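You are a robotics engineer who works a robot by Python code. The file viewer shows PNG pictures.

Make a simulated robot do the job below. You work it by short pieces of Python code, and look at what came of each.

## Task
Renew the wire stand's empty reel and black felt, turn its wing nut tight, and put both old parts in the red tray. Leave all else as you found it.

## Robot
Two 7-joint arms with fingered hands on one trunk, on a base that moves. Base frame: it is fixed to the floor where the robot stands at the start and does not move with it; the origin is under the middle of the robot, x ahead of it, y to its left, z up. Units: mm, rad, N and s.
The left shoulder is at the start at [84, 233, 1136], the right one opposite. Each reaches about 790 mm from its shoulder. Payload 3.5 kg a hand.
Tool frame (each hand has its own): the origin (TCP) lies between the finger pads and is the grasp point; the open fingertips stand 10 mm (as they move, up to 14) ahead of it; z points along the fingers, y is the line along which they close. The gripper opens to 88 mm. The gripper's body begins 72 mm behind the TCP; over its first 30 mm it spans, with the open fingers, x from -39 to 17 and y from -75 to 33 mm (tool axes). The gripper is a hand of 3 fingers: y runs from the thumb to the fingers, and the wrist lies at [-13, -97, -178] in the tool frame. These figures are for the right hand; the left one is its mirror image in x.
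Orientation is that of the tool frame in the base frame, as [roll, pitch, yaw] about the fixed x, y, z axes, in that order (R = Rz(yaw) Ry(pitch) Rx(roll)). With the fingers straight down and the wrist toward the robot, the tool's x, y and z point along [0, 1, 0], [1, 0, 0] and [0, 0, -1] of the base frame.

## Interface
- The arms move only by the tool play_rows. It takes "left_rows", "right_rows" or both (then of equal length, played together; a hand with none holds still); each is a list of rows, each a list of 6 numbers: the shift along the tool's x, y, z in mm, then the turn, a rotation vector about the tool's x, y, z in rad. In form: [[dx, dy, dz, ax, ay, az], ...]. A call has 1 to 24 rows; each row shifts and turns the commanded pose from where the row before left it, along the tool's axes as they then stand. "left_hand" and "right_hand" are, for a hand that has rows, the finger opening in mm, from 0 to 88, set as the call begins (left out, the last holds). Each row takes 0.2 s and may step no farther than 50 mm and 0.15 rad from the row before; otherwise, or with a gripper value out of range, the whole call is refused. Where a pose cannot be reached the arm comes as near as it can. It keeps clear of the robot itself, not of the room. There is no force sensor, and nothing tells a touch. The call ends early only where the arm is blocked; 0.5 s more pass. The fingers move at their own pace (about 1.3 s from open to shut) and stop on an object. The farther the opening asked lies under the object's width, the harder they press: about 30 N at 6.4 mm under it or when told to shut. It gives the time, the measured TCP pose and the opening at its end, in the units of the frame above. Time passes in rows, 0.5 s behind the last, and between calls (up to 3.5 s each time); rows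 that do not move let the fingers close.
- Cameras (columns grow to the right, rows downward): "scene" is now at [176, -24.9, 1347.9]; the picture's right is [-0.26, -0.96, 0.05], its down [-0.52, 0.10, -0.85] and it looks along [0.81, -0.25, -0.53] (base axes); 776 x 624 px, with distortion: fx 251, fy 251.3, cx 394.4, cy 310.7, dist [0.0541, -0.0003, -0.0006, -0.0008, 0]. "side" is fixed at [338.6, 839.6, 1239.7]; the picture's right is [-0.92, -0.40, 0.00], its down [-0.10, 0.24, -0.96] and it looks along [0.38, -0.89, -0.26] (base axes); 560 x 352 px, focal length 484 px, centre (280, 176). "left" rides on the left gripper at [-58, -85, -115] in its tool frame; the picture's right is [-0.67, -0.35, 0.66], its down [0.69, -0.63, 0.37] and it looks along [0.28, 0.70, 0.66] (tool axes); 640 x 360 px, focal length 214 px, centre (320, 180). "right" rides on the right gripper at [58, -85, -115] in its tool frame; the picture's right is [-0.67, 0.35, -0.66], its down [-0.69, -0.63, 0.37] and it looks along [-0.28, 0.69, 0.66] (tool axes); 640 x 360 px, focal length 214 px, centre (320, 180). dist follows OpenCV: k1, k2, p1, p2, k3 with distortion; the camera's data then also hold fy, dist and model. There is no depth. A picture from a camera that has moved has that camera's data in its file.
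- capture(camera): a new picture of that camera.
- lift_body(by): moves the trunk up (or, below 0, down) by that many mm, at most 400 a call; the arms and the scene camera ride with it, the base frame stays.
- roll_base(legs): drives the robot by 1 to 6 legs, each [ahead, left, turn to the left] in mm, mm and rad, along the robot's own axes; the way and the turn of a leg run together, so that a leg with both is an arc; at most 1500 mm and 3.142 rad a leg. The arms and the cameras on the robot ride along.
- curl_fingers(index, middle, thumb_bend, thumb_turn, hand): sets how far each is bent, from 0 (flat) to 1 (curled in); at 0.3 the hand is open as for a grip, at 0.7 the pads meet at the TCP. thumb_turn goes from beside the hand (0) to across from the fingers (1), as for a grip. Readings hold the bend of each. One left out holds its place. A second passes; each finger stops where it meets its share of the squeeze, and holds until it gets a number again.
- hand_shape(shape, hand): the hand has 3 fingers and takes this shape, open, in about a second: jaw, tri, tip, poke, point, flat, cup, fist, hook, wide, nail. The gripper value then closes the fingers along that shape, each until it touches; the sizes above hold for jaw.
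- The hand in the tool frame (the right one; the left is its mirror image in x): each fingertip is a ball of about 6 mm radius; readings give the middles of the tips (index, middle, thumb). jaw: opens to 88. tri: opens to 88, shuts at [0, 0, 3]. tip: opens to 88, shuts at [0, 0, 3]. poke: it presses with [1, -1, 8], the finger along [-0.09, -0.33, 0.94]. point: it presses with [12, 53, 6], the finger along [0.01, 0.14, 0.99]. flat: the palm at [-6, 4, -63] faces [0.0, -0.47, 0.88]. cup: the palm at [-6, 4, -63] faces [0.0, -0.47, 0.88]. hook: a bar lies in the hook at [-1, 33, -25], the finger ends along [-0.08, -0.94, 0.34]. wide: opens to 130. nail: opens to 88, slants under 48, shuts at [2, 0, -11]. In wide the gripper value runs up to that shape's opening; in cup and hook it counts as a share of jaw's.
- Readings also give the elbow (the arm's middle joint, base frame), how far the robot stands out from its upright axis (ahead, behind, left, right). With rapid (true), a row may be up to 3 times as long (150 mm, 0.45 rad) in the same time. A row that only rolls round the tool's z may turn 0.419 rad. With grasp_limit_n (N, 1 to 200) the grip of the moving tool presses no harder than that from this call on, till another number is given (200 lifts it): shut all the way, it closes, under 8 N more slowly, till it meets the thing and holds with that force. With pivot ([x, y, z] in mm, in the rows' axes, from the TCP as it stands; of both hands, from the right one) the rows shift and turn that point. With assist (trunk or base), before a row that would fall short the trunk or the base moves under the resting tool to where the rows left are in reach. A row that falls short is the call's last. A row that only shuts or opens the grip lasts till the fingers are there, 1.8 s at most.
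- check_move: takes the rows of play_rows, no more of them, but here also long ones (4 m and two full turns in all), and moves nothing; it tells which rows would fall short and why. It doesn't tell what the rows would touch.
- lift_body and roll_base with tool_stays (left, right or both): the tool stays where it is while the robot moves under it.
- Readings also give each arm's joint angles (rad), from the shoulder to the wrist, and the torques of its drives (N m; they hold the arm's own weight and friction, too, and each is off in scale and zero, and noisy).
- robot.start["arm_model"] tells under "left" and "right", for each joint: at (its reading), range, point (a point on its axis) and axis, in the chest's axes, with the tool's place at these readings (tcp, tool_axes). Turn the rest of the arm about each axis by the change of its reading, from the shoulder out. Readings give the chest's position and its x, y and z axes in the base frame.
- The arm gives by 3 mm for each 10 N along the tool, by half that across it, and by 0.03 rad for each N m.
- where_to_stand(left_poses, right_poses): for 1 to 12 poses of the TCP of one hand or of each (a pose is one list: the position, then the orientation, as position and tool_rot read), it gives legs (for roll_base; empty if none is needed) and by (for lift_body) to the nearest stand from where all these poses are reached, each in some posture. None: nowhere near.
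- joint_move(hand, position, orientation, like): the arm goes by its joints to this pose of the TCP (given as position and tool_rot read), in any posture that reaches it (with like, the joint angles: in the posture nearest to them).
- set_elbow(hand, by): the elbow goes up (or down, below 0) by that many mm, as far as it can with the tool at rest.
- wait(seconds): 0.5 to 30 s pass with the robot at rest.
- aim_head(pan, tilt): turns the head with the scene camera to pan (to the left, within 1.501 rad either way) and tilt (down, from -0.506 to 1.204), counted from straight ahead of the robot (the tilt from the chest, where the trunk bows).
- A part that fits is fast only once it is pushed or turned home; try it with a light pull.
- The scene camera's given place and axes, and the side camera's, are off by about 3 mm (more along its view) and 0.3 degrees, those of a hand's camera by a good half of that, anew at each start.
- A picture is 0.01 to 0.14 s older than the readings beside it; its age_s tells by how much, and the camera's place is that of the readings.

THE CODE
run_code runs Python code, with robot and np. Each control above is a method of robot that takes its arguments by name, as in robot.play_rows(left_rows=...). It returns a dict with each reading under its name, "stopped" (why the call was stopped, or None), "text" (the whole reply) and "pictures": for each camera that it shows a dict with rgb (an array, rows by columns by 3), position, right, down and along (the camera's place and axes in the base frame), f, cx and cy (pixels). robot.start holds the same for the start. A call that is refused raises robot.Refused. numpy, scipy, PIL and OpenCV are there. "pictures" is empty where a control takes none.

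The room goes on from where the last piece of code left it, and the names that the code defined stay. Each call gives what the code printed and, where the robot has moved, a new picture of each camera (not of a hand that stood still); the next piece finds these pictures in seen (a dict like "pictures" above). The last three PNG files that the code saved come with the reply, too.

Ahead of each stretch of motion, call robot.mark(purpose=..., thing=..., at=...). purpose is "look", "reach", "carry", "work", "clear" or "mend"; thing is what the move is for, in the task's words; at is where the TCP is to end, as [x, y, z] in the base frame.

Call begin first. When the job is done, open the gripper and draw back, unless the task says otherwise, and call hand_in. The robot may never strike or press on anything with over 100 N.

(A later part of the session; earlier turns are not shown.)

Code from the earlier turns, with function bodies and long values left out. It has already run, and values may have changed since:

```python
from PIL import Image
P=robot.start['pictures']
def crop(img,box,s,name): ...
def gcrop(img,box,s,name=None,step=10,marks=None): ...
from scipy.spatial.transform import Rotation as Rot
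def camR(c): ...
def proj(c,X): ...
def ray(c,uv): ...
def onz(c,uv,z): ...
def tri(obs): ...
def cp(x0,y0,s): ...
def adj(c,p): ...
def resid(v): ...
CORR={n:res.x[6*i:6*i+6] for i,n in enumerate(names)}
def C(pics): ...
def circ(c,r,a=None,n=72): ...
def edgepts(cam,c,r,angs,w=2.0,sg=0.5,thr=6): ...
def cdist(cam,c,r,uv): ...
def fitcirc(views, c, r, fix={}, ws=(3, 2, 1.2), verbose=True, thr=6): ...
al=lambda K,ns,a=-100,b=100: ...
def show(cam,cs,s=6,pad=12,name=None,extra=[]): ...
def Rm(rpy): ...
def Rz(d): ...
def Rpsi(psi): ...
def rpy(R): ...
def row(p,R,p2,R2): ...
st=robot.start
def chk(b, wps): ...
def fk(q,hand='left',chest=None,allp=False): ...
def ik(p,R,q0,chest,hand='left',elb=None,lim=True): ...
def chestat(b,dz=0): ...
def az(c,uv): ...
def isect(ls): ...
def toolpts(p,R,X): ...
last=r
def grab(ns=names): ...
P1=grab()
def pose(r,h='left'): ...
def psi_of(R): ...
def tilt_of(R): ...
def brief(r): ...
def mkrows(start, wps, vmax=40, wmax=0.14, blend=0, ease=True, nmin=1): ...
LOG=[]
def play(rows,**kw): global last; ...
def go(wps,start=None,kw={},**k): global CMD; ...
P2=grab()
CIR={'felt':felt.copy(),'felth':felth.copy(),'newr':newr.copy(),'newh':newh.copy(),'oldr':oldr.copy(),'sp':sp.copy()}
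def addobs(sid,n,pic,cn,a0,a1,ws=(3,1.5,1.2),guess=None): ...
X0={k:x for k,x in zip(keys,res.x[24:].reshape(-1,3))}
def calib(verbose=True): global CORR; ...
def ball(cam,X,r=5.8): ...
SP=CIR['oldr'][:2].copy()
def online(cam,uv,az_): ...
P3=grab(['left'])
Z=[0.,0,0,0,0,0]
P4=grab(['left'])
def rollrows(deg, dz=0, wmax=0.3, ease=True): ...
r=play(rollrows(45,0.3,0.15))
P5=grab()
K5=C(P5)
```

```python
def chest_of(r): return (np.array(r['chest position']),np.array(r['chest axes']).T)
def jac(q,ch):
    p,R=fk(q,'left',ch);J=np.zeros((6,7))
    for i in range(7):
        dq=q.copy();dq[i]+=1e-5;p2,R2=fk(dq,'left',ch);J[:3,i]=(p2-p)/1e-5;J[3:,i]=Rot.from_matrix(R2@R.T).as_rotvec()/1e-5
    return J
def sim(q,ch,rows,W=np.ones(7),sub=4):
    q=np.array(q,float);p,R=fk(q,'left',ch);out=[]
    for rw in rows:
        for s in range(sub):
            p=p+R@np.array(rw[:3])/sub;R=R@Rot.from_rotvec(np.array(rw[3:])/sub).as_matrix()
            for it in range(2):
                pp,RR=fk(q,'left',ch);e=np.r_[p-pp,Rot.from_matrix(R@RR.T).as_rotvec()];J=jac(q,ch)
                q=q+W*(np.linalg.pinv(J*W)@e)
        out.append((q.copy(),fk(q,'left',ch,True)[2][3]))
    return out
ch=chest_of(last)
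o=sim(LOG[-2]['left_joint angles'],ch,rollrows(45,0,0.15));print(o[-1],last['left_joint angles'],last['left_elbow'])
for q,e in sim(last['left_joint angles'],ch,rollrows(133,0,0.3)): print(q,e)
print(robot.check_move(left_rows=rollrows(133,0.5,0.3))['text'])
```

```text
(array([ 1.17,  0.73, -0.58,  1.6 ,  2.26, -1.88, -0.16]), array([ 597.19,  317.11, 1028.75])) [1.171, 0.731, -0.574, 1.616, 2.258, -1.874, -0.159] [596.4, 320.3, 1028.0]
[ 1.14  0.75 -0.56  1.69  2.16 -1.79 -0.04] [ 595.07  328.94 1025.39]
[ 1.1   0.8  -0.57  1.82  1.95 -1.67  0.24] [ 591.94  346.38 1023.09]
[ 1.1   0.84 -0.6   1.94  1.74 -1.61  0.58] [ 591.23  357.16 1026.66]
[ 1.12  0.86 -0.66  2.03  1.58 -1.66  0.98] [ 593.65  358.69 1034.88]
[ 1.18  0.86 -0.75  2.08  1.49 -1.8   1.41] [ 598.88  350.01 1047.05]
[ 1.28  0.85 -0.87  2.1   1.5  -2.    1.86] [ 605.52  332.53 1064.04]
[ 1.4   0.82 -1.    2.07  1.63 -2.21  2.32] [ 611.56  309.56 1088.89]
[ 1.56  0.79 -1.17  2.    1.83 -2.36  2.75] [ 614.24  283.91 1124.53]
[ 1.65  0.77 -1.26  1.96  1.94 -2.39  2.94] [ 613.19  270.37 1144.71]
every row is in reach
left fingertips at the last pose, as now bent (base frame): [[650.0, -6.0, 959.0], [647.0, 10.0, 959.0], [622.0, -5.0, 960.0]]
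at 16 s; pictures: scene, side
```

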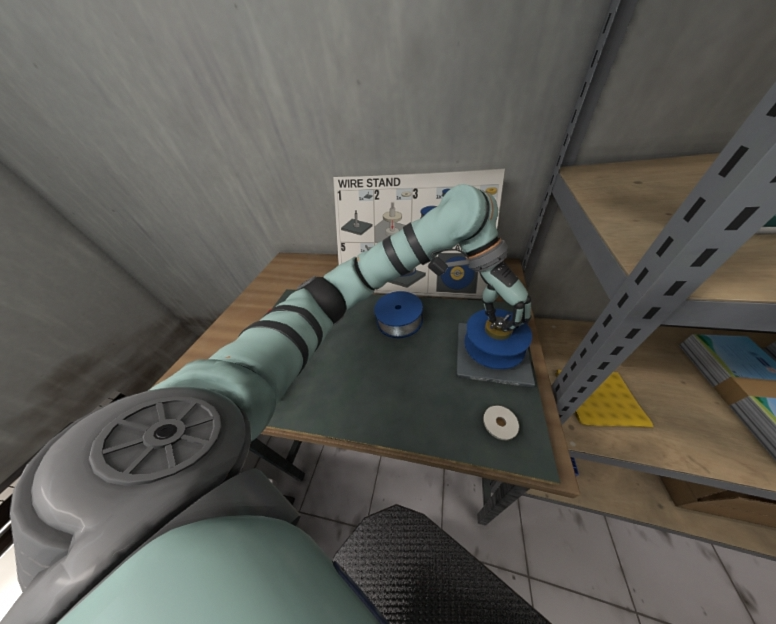

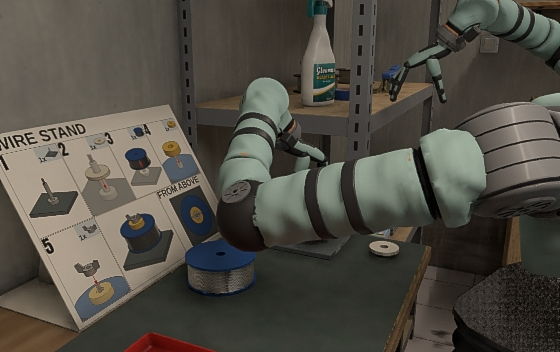

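```python
r=play(rollrows(133,0.5,0.3))
P6=grab(); K6=C(P6)
gcrop(P6['left']['rgb'],(280,170,400,290),9,'a.png',step=10)
gcrop(K6['right']['rgb'],(90,0,290,180),6,'b.png',marks=[proj(K6['right'],[X0['pNL'],X0['pNR']])])
gcrop(P6['side']['rgb'],(270,160,350,240),12,'c.png',step=10)
```

```text
t 18.7 stop None p [636.3  -6.  962. ] psi 10.2 tilt [ 0.09 -0.68] gap 14.1 jaw
   tips [[-6.1, 12.7, 2.9], [11.5, 12.6, 3.1], [0.5, -14.0, 1.4]] bend [0.65, 0.65, 0.61, 1.0] 
   q [1.696, 0.782, -1.318, 1.96, 1.918, -2.309, 2.922] tq [14.27, 7.18, 4.93, -1.32, 0.29, -1.24, -0.2] elb [614.8, 271.5, 1159.8] chestz 1120.6
at 19 s; pictures: scene, left, side, a.png, b.png, c.png
```

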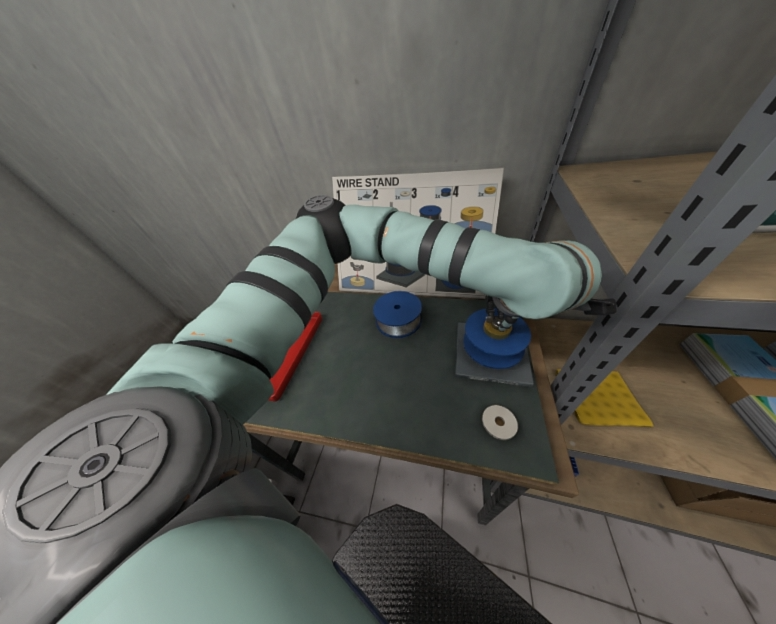

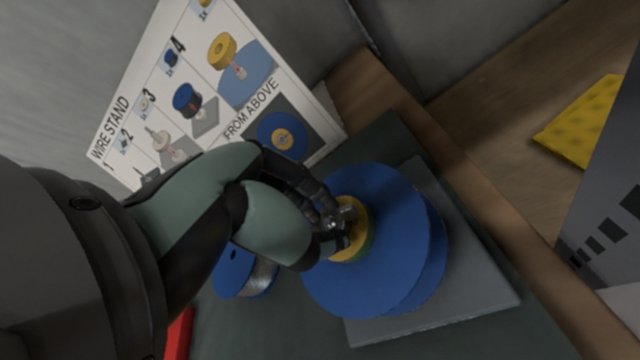

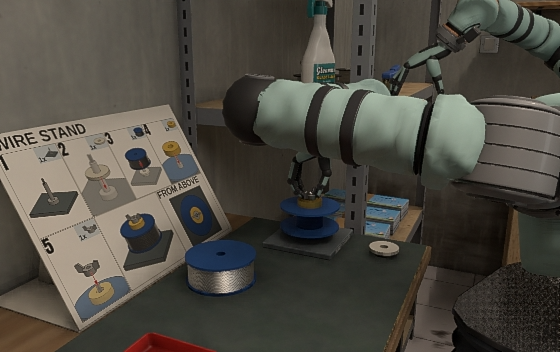

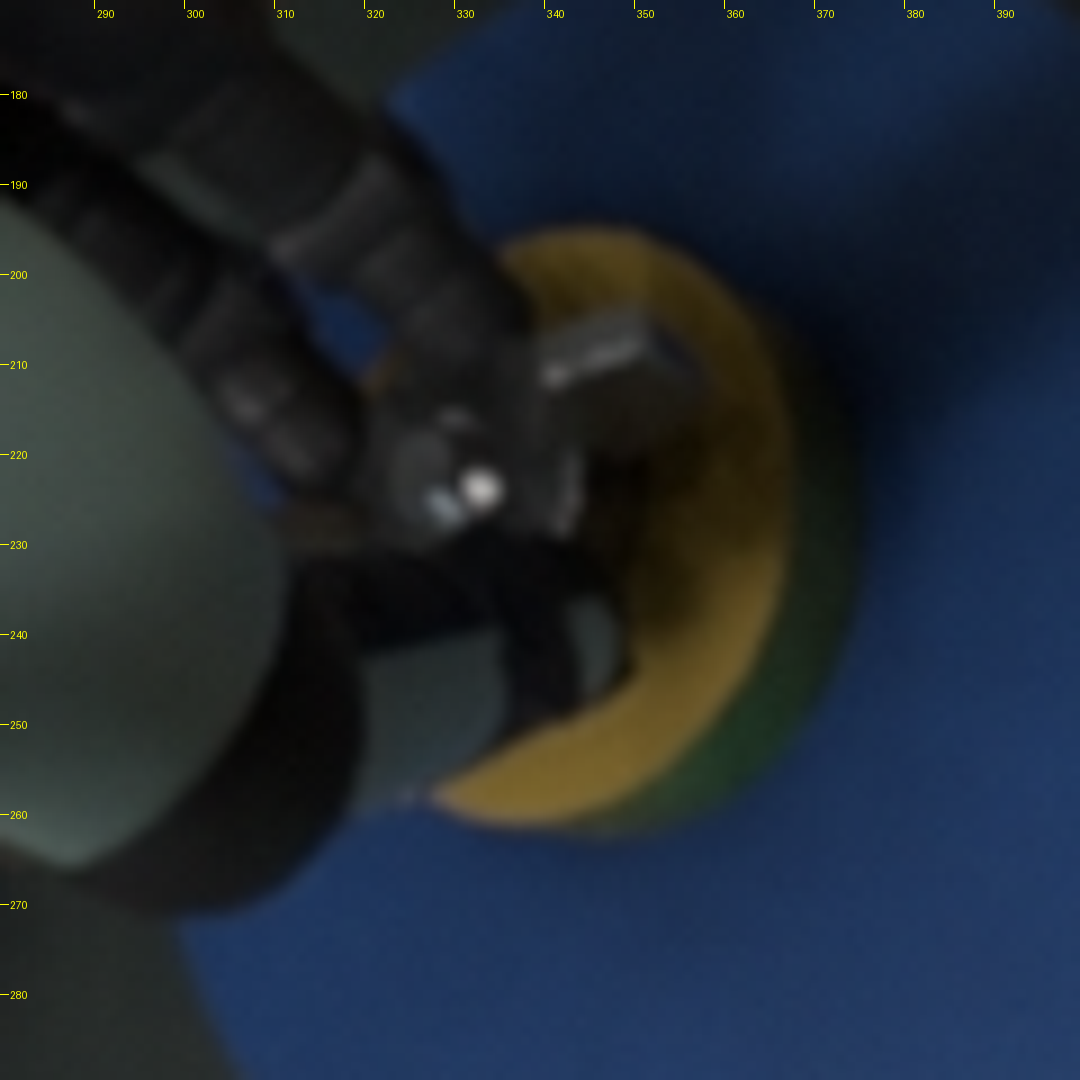

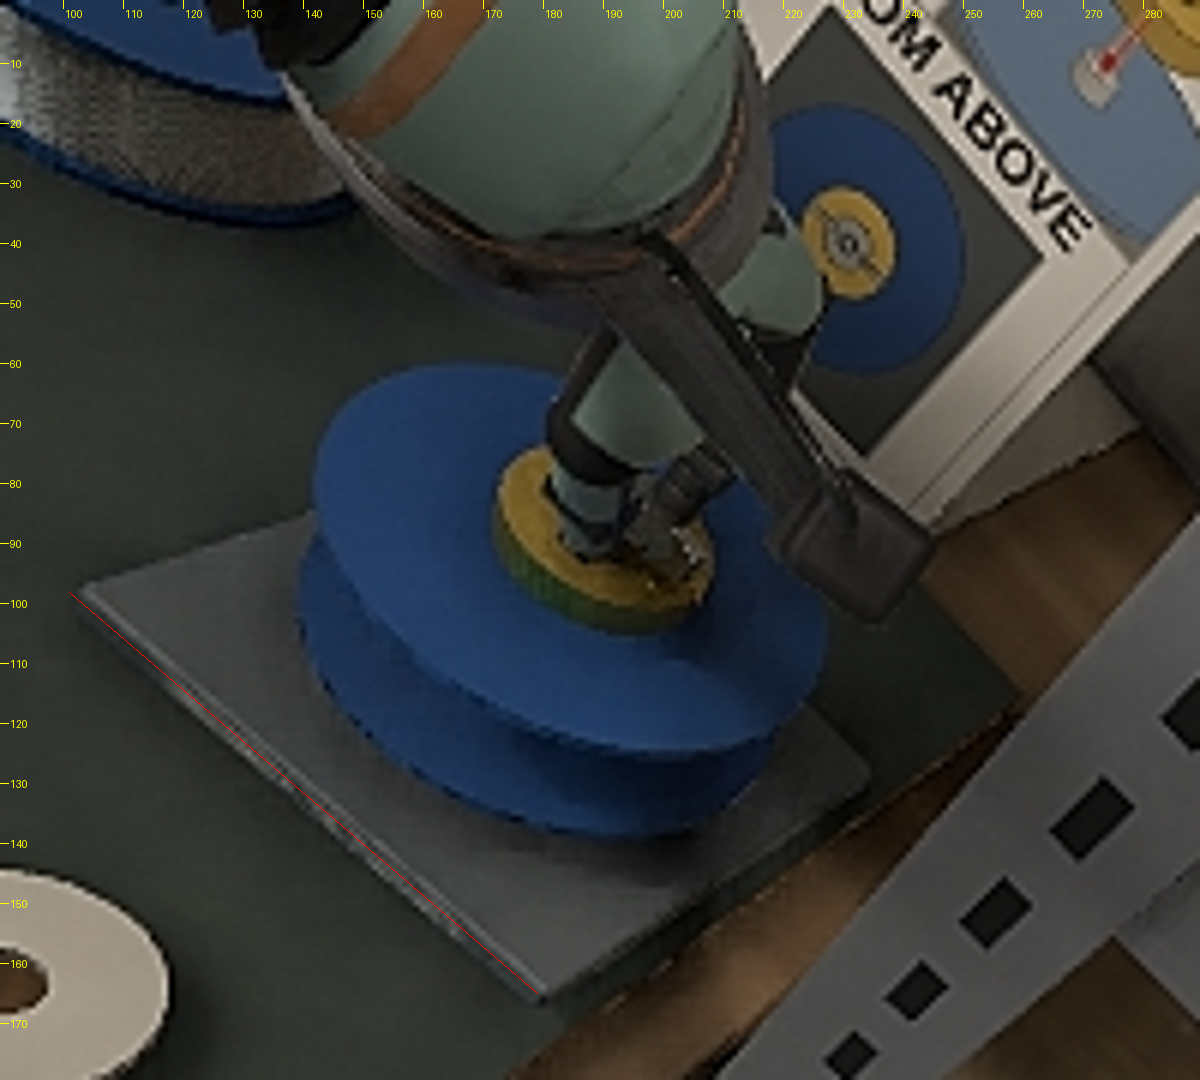

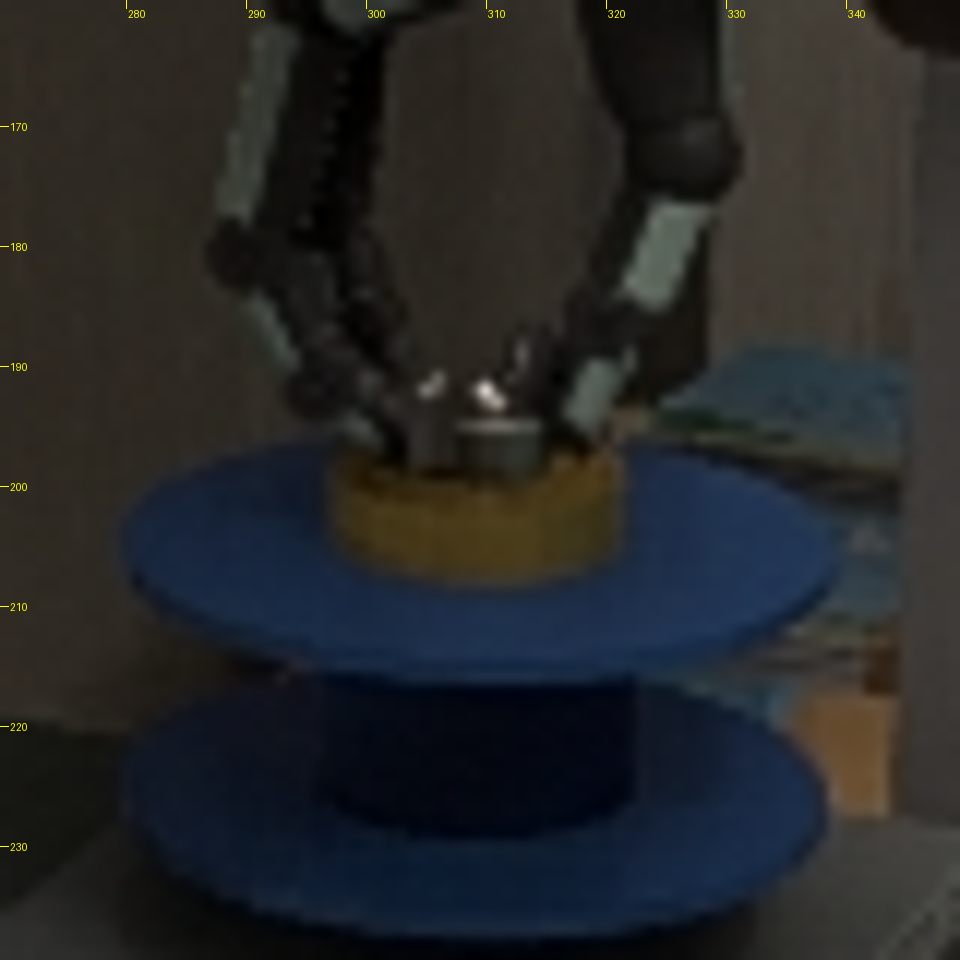

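```python
def avgpic(n,k=6):
    ps=[robot.capture(camera=n)['pictures'][n] for _ in range(k)]; p=dict(ps[0]); p['rgb']=np.mean([x['rgb'] for x in ps],0).round().astype(np.uint8); return p
def bright(img,g=1.8): return np.clip(img.astype(float)*g,0,255).astype(np.uint8)
def pair(a,b,box,s,name,g=1.8):
    A=gcrop(bright(a,g),box,s);B=gcrop(bright(b,g),box,s);im=Image.new('RGB',(A.width,A.height*2));im.paste(A,(0,0));im.paste(B,(0,A.height));im.save(name)
s6=avgpic('side')
pair(P1['side']['rgb'],s6['rgb'],(255,180,365,262),8,'a.png')
pair(P1['side']['rgb'],s6['rgb'],(285,180,335,210),20,'b.png',2.2)
d=np.abs(P1['side']['rgb'].astype(float)-s6['rgb']).mean(2); gcrop(np.clip(d*10,0,255).astype(np.uint8),(180,180,420,300),5,'c.png')
for n in ('left','right','scene'):
    print(n); fitcirc([(K6[n],-110,110)] if n=='left' else [(K6[n],70,290)],CIR['oldr'][:3],57.83,fix={2:CIR['oldr'][2]})
    if n!='left': fitcirc([(K6[n],-110,110)],CIR['felt'][:3],27.17,fix={2:CIR['felt'][2]})
print(last['robot x, y, heading'],last['right_position'])
```

```text
Traceback (most recent call last):
  File "code27", line 10, in <module>
    d=np.abs(P1['side']['rgb'].astype(float)-s6['rgb']).mean(2); gcrop(np.clip(d*10,0,255).astype(np.uint8),(180,180,420,300),5,'c.png')
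                                                                 ~~~~~^^^^^^^^^^^^^^^^^^^^^^^^^^^^^^^^^^^^^^^^^^^^^^^^^^^^^^^^^^^^^^^^^^
  File "code2", line 8, in gcrop
    X=(x+0.5-x0)*s; d.line([(X,0),(X,8)],fill=(255,255,0)); d.text((X+2,8),str(x),fill=(255,255,0))
                    ~~~~~~^^^^^^^^^^^^^^^^^^^^^^^^^^^^^^^^
TypeError: color must be int or single-element tuple
at 19 s; pictures: a.png, b.png
```

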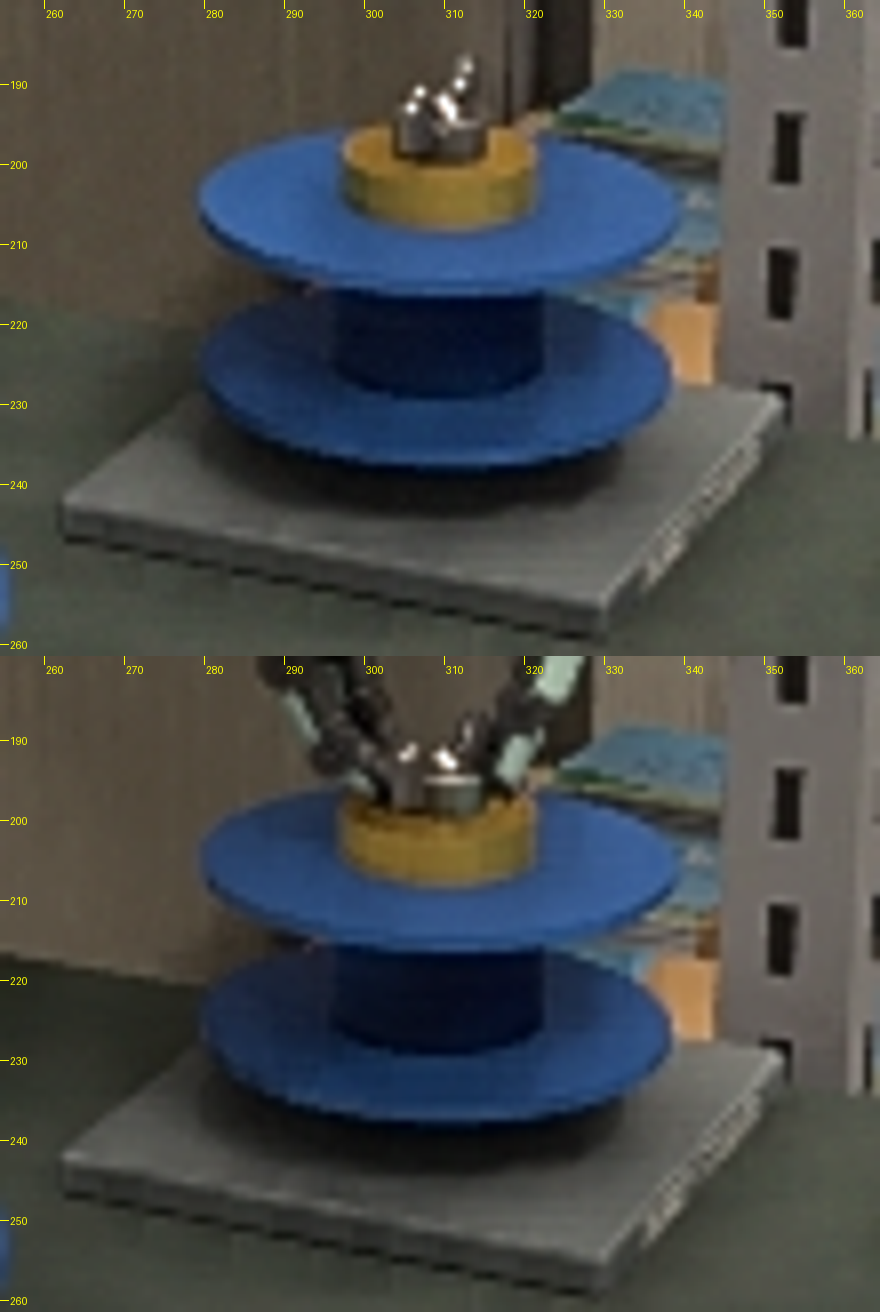

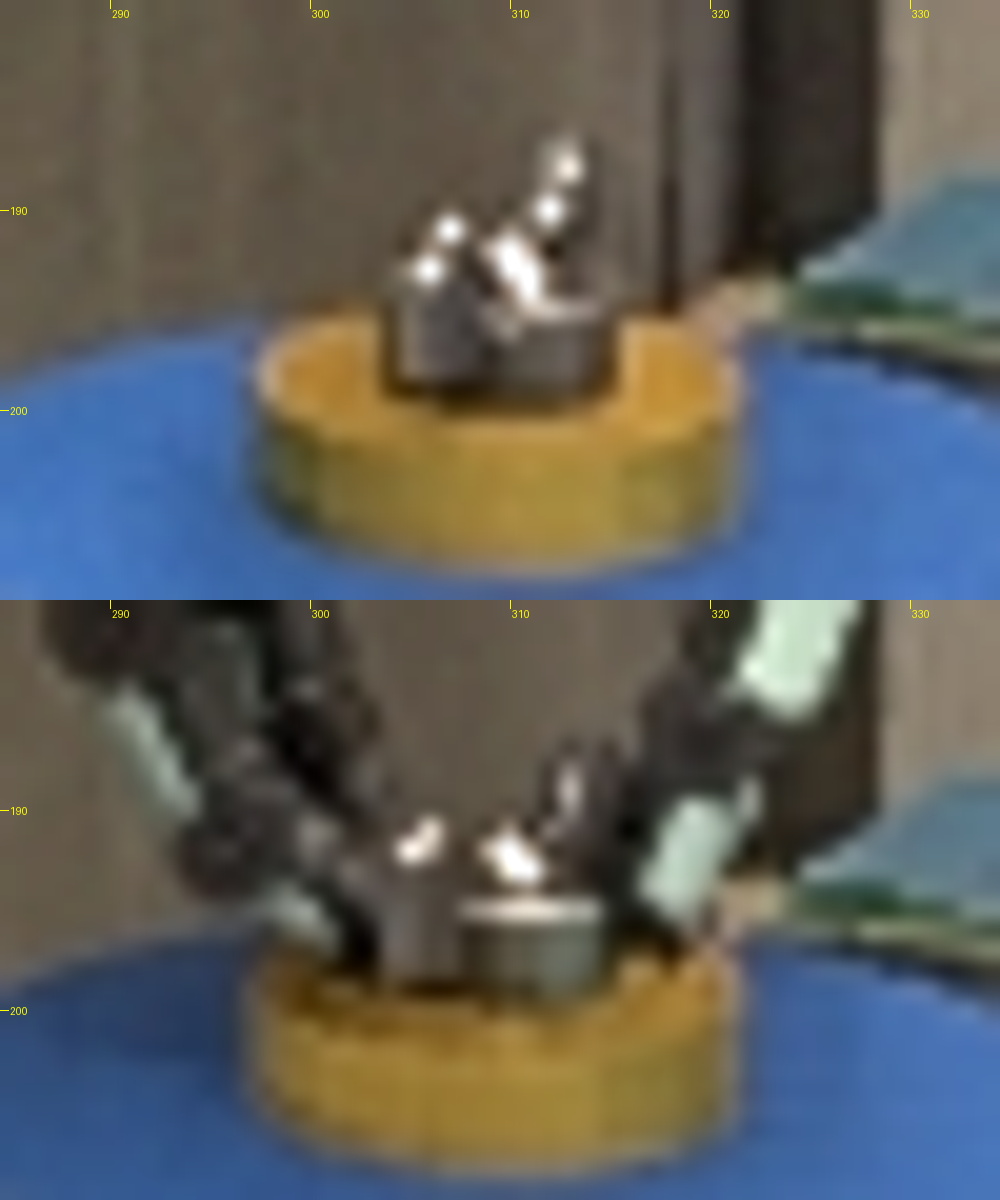

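```python
c_=robot.capture(camera='left'); print([k for k in c_.keys()])
def now():
    c=robot.capture(camera='side'); return c if 'left_position' in c else last
ch=chest_of(last)
back=rollrows(-179,-0.0,0.4)
o=sim(last['left_joint angles'],ch,back); print([e[2].round() for q,e in o],o[-1][0])
print(robot.check_move(left_rows=back)['text'].split('\n')[0])
r=play([Z]+back,left_hand=56)
brief(now())
```

```text
['stopped', 'text', 'taken', 'pictures']
[np.float64(1134.0), np.float64(1091.0), np.float64(1066.0), np.float64(1052.0), np.float64(1044.0), np.float64(1043.0), np.float64(1051.0), np.float64(1068.0), np.float64(1079.0)] [ 1.42  0.64 -0.83  1.25  2.81 -2.35 -0.67]
every row is in reach
t 22.4 stop None p [637.5  -3.4 962.3] psi -169.0 tilt [-0.14 -0.38] gap 54.2 jaw
   tips [[-4.9, 33.9, 3.1], [9.6, 33.1, 2.8], [0.1, -34.4, 2.5]] bend [0.44, 0.45, 0.47, 1.0] 
   q [1.433, 0.639, -0.848, 1.241, 2.827, -2.356, -0.672] tq [17.17, 5.06, 5.17, 0.71, 0.33, 0.05, 0.0] elb [608.0, 255.7, 1079.9] chestz 1121.2
t 22.4 stop None p [637.5  -3.4 962.3] psi -169.0 tilt [-0.14 -0.38] gap 54.2 jaw
   tips [[-4.9, 33.9, 3.1], [9.6, 33.1, 2.8], [0.1, -34.4, 2.5]] bend [0.44, 0.45, 0.47, 1.0] 
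   q [1.433, 0.639, -0.848, 1.241, 2.827, -2.356, -0.672] tq [17.17, 5.06, 5.17, 0.71, 0.33, 0.05, 0.0] elb [608.0, 255.7, 1079.9] chestz 1121.2
at 22 s; pictures: scene, left, side
```

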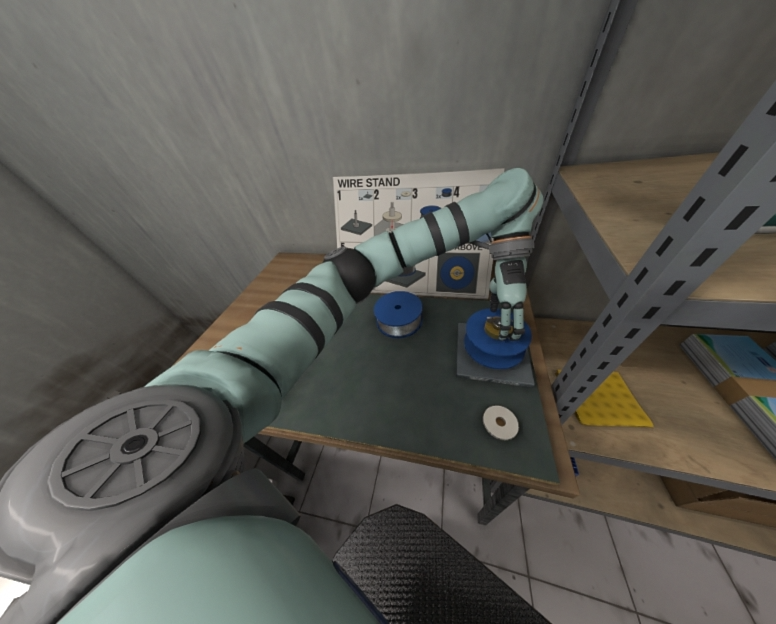

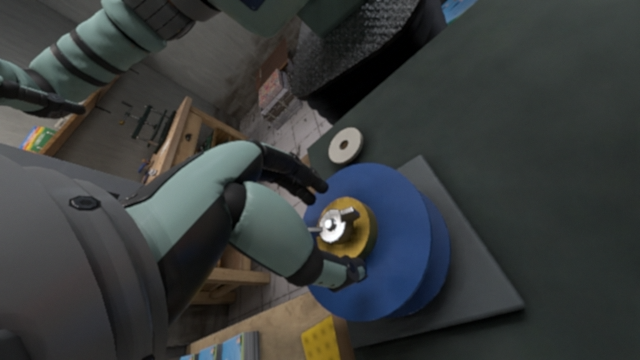

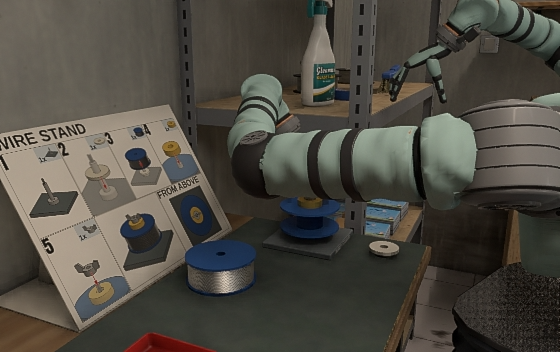

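```python
MT=[];
for rr,pc in ((st,P['left']),(last,last['pictures'].get('left')),):
    if pc is None: continue
    p,R=pose(rr); MT.append((R.T@(pc['position']-p),camR(pc)@R)); print(MT[-1][0],MT[-1][1].ravel().round(4))
print(last['pictures'].keys())
mp=np.mean([m[0] for m in MT],0); mR=Rot.from_matrix(np.array([m[1] for m in MT])).mean().as_matrix()
def tcp_from(pc):
    R=camR(pc).T@mR; return pc['position']-R@mp,R
P7={'left':avgpic('left',4)}
for pc in (P3['left'],P4['left'],P6['left'],P7['left'],seen['left']):
    p,R=tcp_from(pc); print(p,psi_of(R),tilt_of(R))
def nutfit(pc,zh=959.6,name=None,hubarcs=((-70,20),(95,150),(-150,-100))):
    cam=adj(pc,CORR['left'])
    s=fitcirc([(cam,-110,30)],np.r_[SP,CIR['sp'][2]],CIR['sp'][3],fix={2:CIR['sp'][2],3:CIR['sp'][3]},ws=(3,2,1.2))
    o=fitcirc([(cam,-110,20),(cam,100,200)],np.r_[SP,CIR['oldr'][2]],CIR['oldr'][3],fix={2:CIR['oldr'][2],3:CIR['oldr'][3]},ws=(3,2,1.2))
    h=fitcirc([(cam,a,b) for a,b in hubarcs],[s[0],s[1],zh],11.7,fix={0:s[0],1:s[1],3:11.7},ws=(2,1.2))
    im=gcrop(pc['rgb'],(295,185,385,275),10,name,marks=[proj(cam,circ(c,c[3])) for c in (s,h)])
    return im
nutfit(P3['left'],name='a.png');nutfit(P7['left'],960.2,name='b.png')
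```

```text
[ -56.41  -85.74 -113.69] [-0.67 -0.35  0.66  0.69 -0.63  0.37  0.28  0.69  0.66]
dict_keys([])
[633.46  -5.29 959.42] -168.20299093155884 [-0.18 -0.07]
[635.77  -2.15 961.16] -168.2664650807311 [-0.03 -0.09]
[636.07  -7.05 962.37] 10.307857320152724 [ 0.11 -0.55]
[633.72  -2.21 962.45] -169.0556214531853 [-0.   -0.43]
[633.72  -2.21 962.45] -169.0556214531853 [-0.   -0.43]
[635.67  -4.88 949.94  24.22] n 26 med 0.09
[635.21  -5.35 938.38  57.83] n 38 med 0.16
[635.67  -4.88 960.06  11.7 ] n 42 med 0.5
[636.01  -4.46 949.94  24.22] n 27 med 0.09
[635.68  -4.85 938.38  57.83] n 43 med 0.18
[636.01  -4.46 960.15  11.7 ] n 44 med 0.26
at 22 s; pictures: a.png, b.png
```

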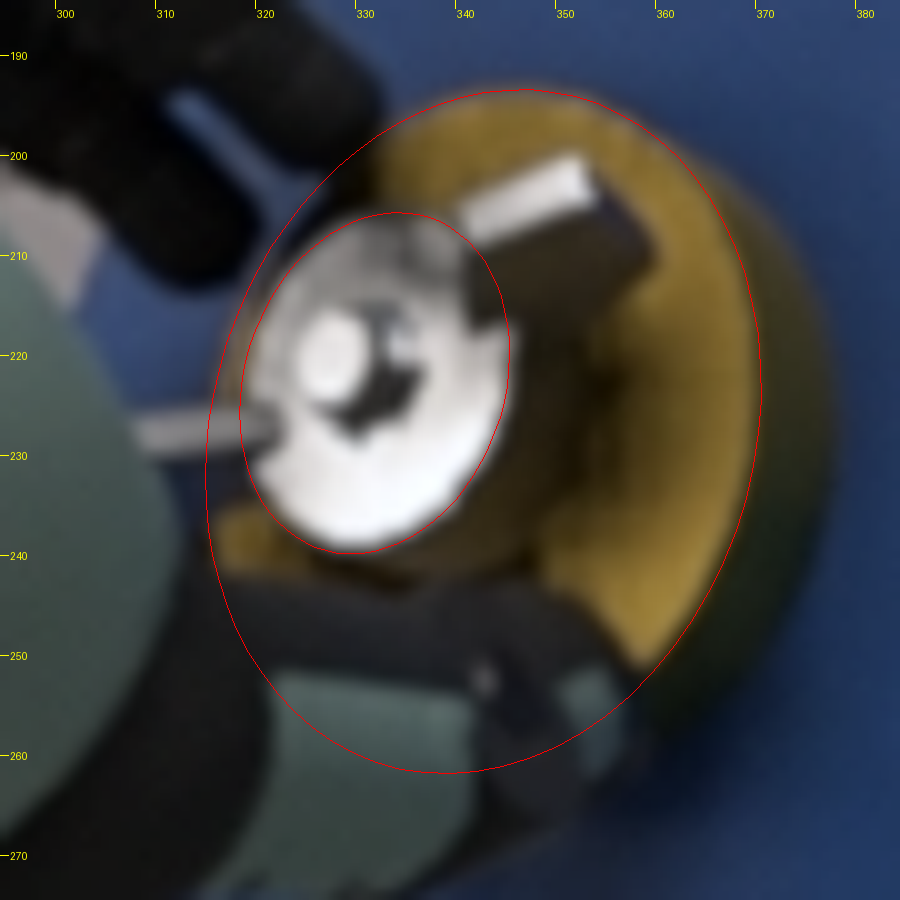

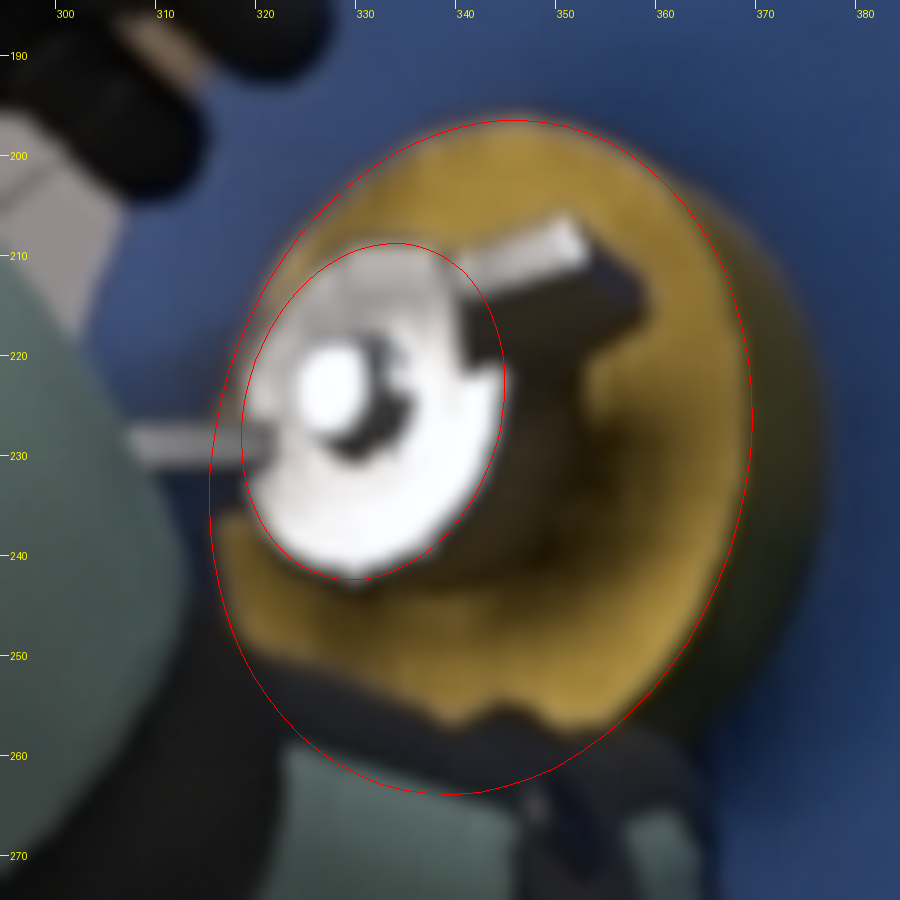

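```python
prs=[(st,P['left']),(None,P1['left']),(LOG[0],P2['left']),(LOG[1],P3['left']),(LOG[3],P4['left']),(LOG[4],P5['left']),(LOG[5],P6['left']),(LOG[6],P7['left'])]
prs[1]=({'left_position':[622.4,131.1,1158.4],'left_tool_rot':[-3.141,0.002,1.156]},P1['left'])
for rr,pc in prs:
    p,R=pose(rr); print(R.T@(pc['position']-p),np.degrees(Rot.from_matrix((camR(pc)@R)@mR.T).as_rotvec()),pc['age_s'])
p,R=pose(st,'right');print(R.T@(P['right']['position']-p))
print(c_['text']); print(robot.check_move(left_rows=[Z])['text'])
```

```text
[ -56.41  -85.74 -113.69] [-0. -0.  0.] 0.125
[ -58.45  -86.87 -115.13] [ 0.07 -0.11 -0.09] 0.122
[ -57.37  -84.75 -113.7 ] [ 0.05 -0.02 -0.09] 0.116
[ -58.05  -84.58 -114.42] [0.03 0.07 0.03] 0.126
[ -58.06  -85.5  -114.62] [ 0.1  -0.02 -0.09] 0.116
[ -58.08  -83.84 -114.19] [-0.01 -0.05 -0.1 ] 0.107
[ -57.89  -86.08 -113.86] [0.12 0.17 0.02] 0.129
[ -58.38  -82.06 -113.95] [ 0.08 -0.05 -0.11] 0.112
[  57.65  -84.28 -113.87]
taken
every row is in reach
left fingertips at the last pose, as now bent (base frame): [[602.0, -5.0, 959.0], [605.0, -20.0, 959.0], [671.0, 3.0, 960.0]]
at 22 s; pictures: scene, side
```

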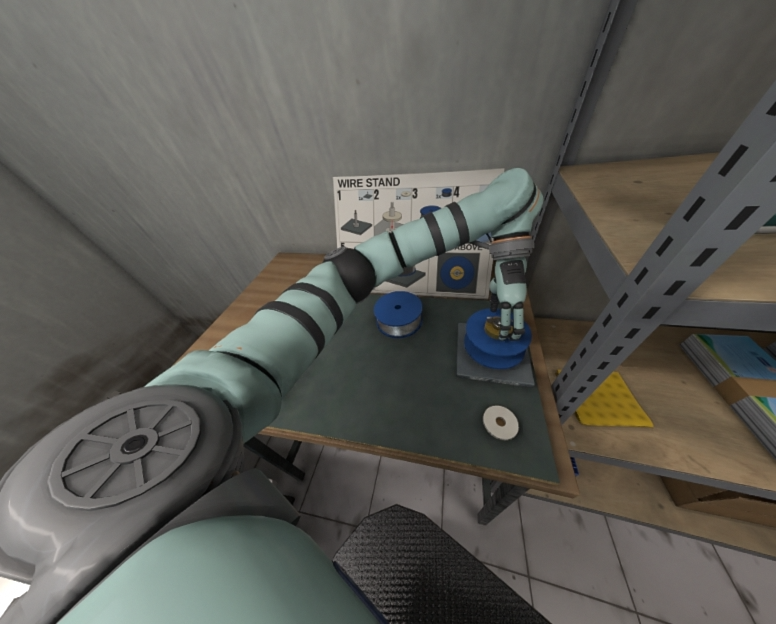

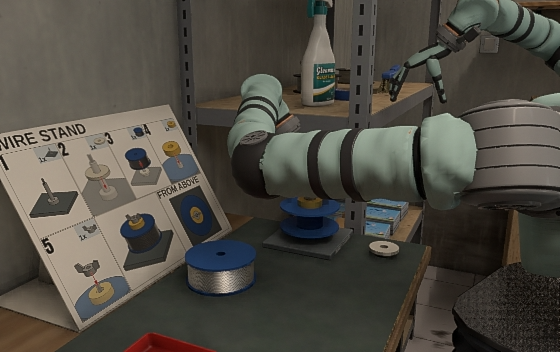

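```python
mp=np.array([-57.9,-85,-114.4]); mR=Rot.from_matrix(np.array([camR(pc)@pose(rr)[1] for rr,pc in prs])).mean().as_matrix()
def get_cmd(R,n=12):
    tips=np.array(last['left_fingertips']); E=[]; g=np.random.default_rng(0)
    for i in range(n):
        d=np.array([(i+.5)/n,((i*5)%n+.5)/n,((i*7)%n+.5)/n])
        c=robot.check_move(left_rows=[[float(x) for x in R.T@d]+[0,0,0]])
        E.append(np.mean(np.array(c['left fingertips at the last pose, as now bent (base frame)'])-tips@R.T,0)-d)
    return np.mean(E,0)
CMD=(get_cmd(Rpsi(-169)),Rpsi(-169.0)); print(CMD[0])
def integ(c,rows):
    p,R=c
    for rw in rows: p=p+R@np.array(rw[:3]);R=R@Rot.from_rotvec(rw[3:]).as_matrix()
    return p,R
def settled():
    pc=robot.capture(camera='left')['pictures']['left']; p,R=tcp_from(pc); print('   settled',p,'psi %.1f'%psi_of(R),tilt_of(R),'| cmd',CMD[0],'%.1f'%psi_of(CMD[1])); return p,R
def play(rows,**kw):
    global last,CMD
    while rows:
        part,rows=rows[:24],rows[24:]
        r=robot.play_rows(left_rows=part,**kw); last=r; LOG.append({k:v for k,v in r.items() if k!='pictures'}); CMD=integ(CMD,part)
        if r['stopped'] or any('out of reach' in k for k in r): print('!!!',r['stopped']); break
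    brief(r); settled(); return r
def go(wps,kw={},pre=[],post=[],**k):
    rows,_=mkrows(integ(CMD,pre),wps,**k); rows=pre+rows+post; print(len(rows),'rows'); return play(rows,**kw)
def shiftrow(p): return [float(x) for x in CMD[1].T@(np.array(p)-CMD[0])]+[0.,0.,0.]
SP=np.array([635.5,-4.6])
rows=[shiftrow([SP[0],SP[1],960.9]),Z,Z,Z]+rollrows(179,0.6,0.3)+[[0,0,-2.5,0,0,0]]
r=play(rows,left_hand=0)
P8=grab(); s8=avgpic('side')
gcrop(P8['left']['rgb'],(280,170,400,290),9,'a.png',step=10)
pair(s6['rgb'],s8['rgb'],(285,180,335,210),20,'b.png',2.2)
```

```text
[636.06  -3.44 961.94]
t 26.2 stop None p [636.3  -8.  962.7] psi 9.9 tilt [-0.07 -0.77] gap 12.2 jaw
   tips [[-5.5, 10.7, 3.1], [9.1, 12.9, 3.3], [-0.9, -12.6, 1.4]] bend [0.65, 0.64, 0.61, 1.0] 
   q [1.717, 0.785, -1.339, 1.962, 1.913, -2.279, 2.909] tq [14.9, 6.0, 5.48, 0.12, 0.88, -0.88, -0.23] elb [611.5, 274.4, 1166.2] chestz 1120.7
   settled [634.61  -8.45 962.76] psi 9.9 [ 0.06 -0.74] | cmd [635.5  -4.6 964. ] 10.0
at 26 s; pictures: scene, left, side, a.png, b.png
```

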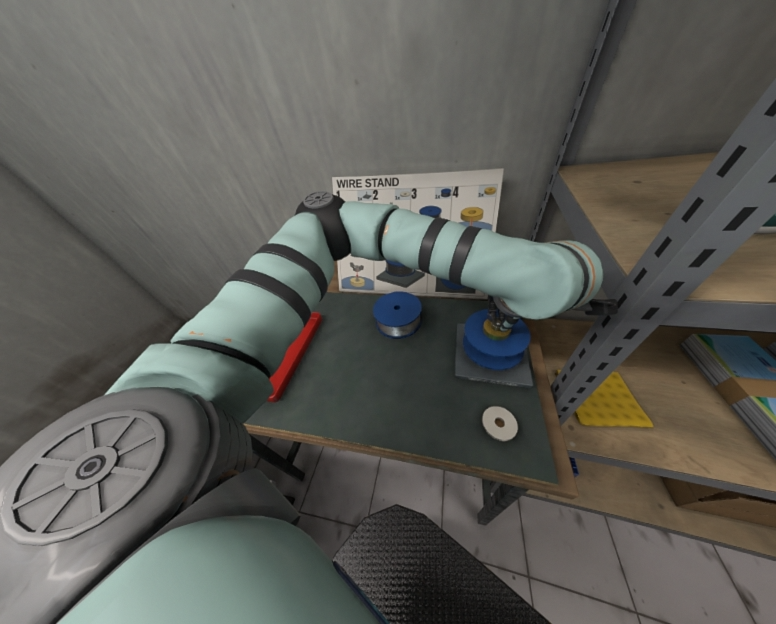

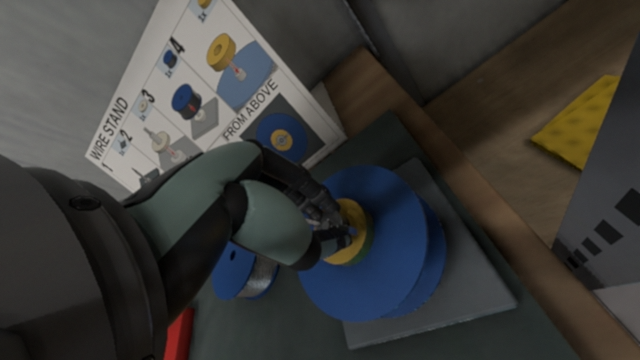

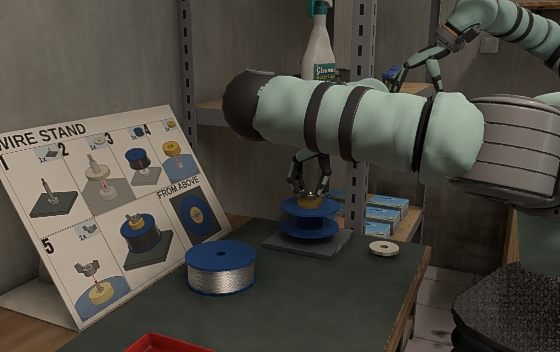

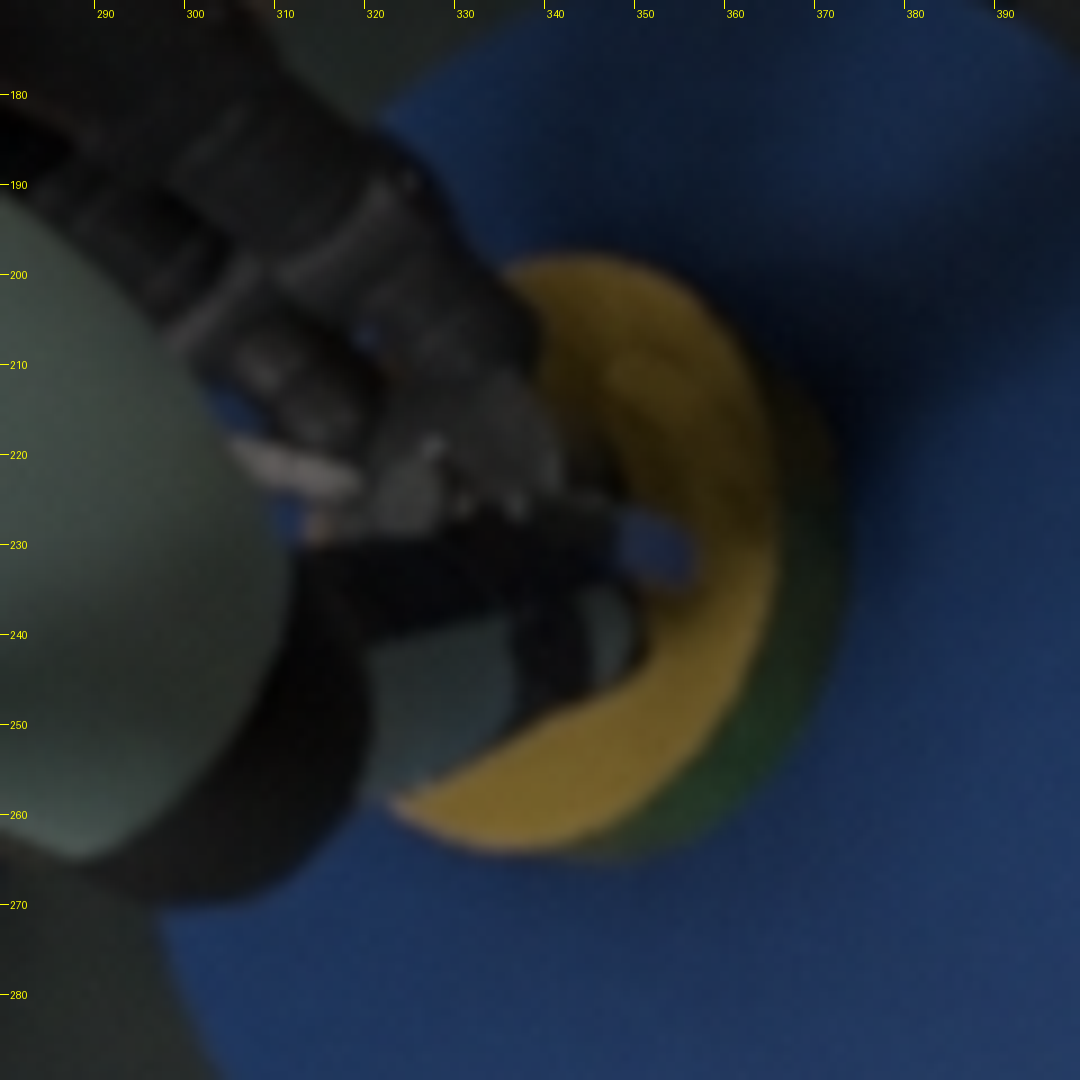

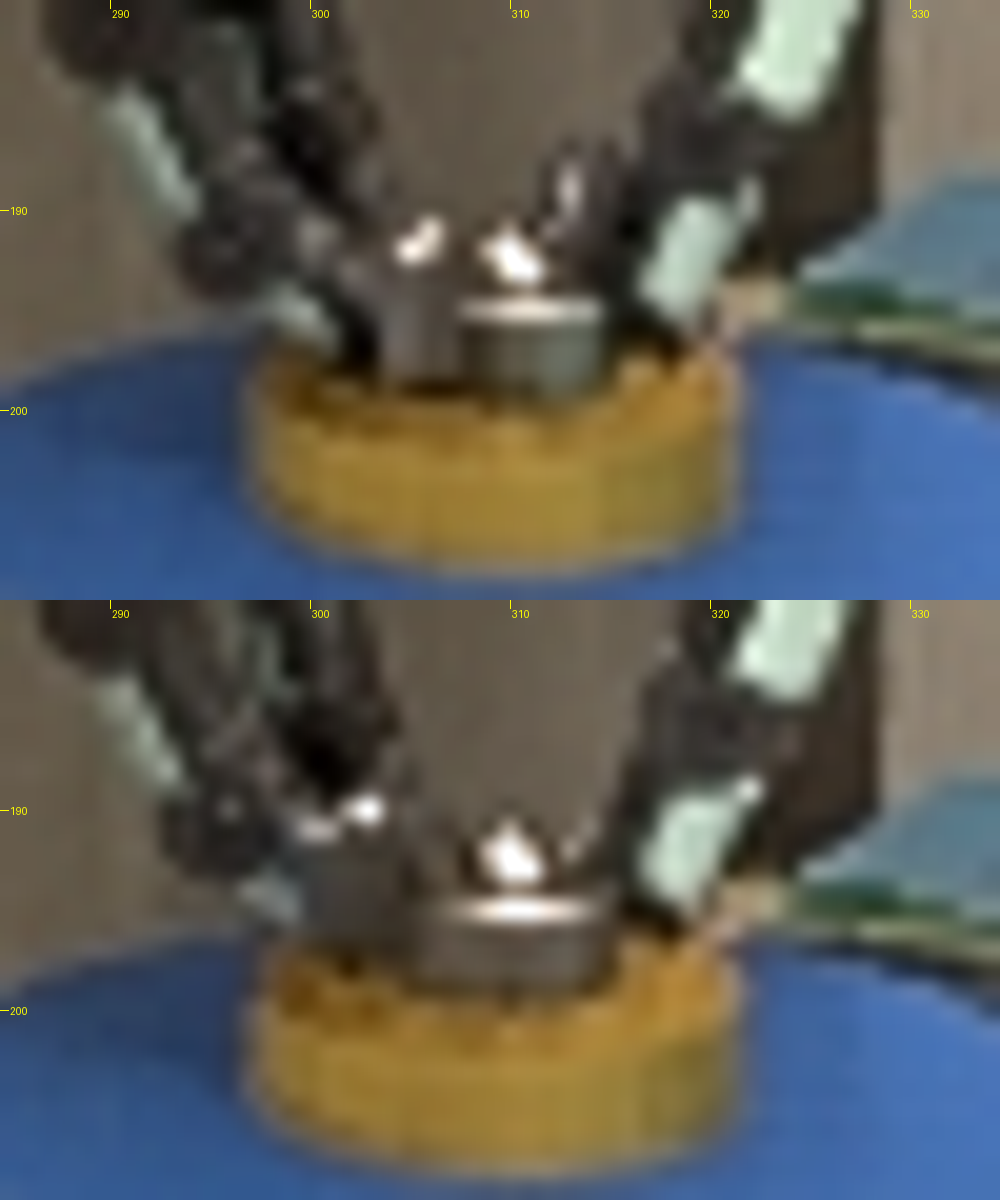

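```python
PSI=-5
def thumbpose(phi,rho,z,tip,psi=None,c=None):
    R=Rpsi(PSI if psi is None else psi); c=SP if c is None else c
    return (np.array([c[0]+rho*np.cos(np.radians(phi)),c[1]+rho*np.sin(np.radians(phi)),z])-R@np.array(tip),R)
r=go([thumbpose(178,22,965,[0.1,-41.3,1.8])],pre=[Z],kw=dict(left_hand=70),vmax=10,wmax=0.1)
P9=grab(); K9=C(P9); s9=avgpic('side')
p,R=tcp_from(P9['left']); print('thumb',toolpts(p,R,last['left_fingertips'])[2])
fitcirc([(K9['left'],-110,20),(K9['left'],100,200)],np.r_[SP,CIR['oldr'][2]],CIR['oldr'][3],fix={2:CIR['oldr'][2],3:CIR['oldr'][3]},ws=(3,2,1.2))
gcrop(bright(P9['left']['rgb'],1.5),(290,190,420,320),8,'a.png',step=10,marks=[ball(K9['left'],toolpts(p,R,last['left_fingertips'])[2],6)])
pair(s8['rgb'],s9['rgb'],(285,180,335,210),20,'b.png',2.2)
```

```text
5 rows
t 28.9 stop None p [655.7  -7.  966.6] psi -5.3 tilt [ 0.03 -0.06] gap 69.9 jaw
   tips [[-4.6, 40.4, 3.2], [8.0, 41.0, 3.0], [0.0, -41.8, 2.7]] bend [0.38, 0.38, 0.38, 0.98] 
   q [1.557, 0.829, -1.147, 1.97, 1.709, -2.187, 2.471] tq [14.49, 4.38, 6.05, -0.29, -0.31, -0.4, 0.04] elb [613.6, 297.4, 1127.3] chestz 1120.0
   settled [652.89  -8.55 966.44] psi -5.4 [-0.12 -0.09] | cmd [654.65  -7.53 966.8 ] -5.0
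thumb [611.26  -4.66 963.82]
[633.17  -5.16 938.38  57.83] n 31 med 0.14
at 29 s; pictures: scene, left, side, a.png, b.png
```

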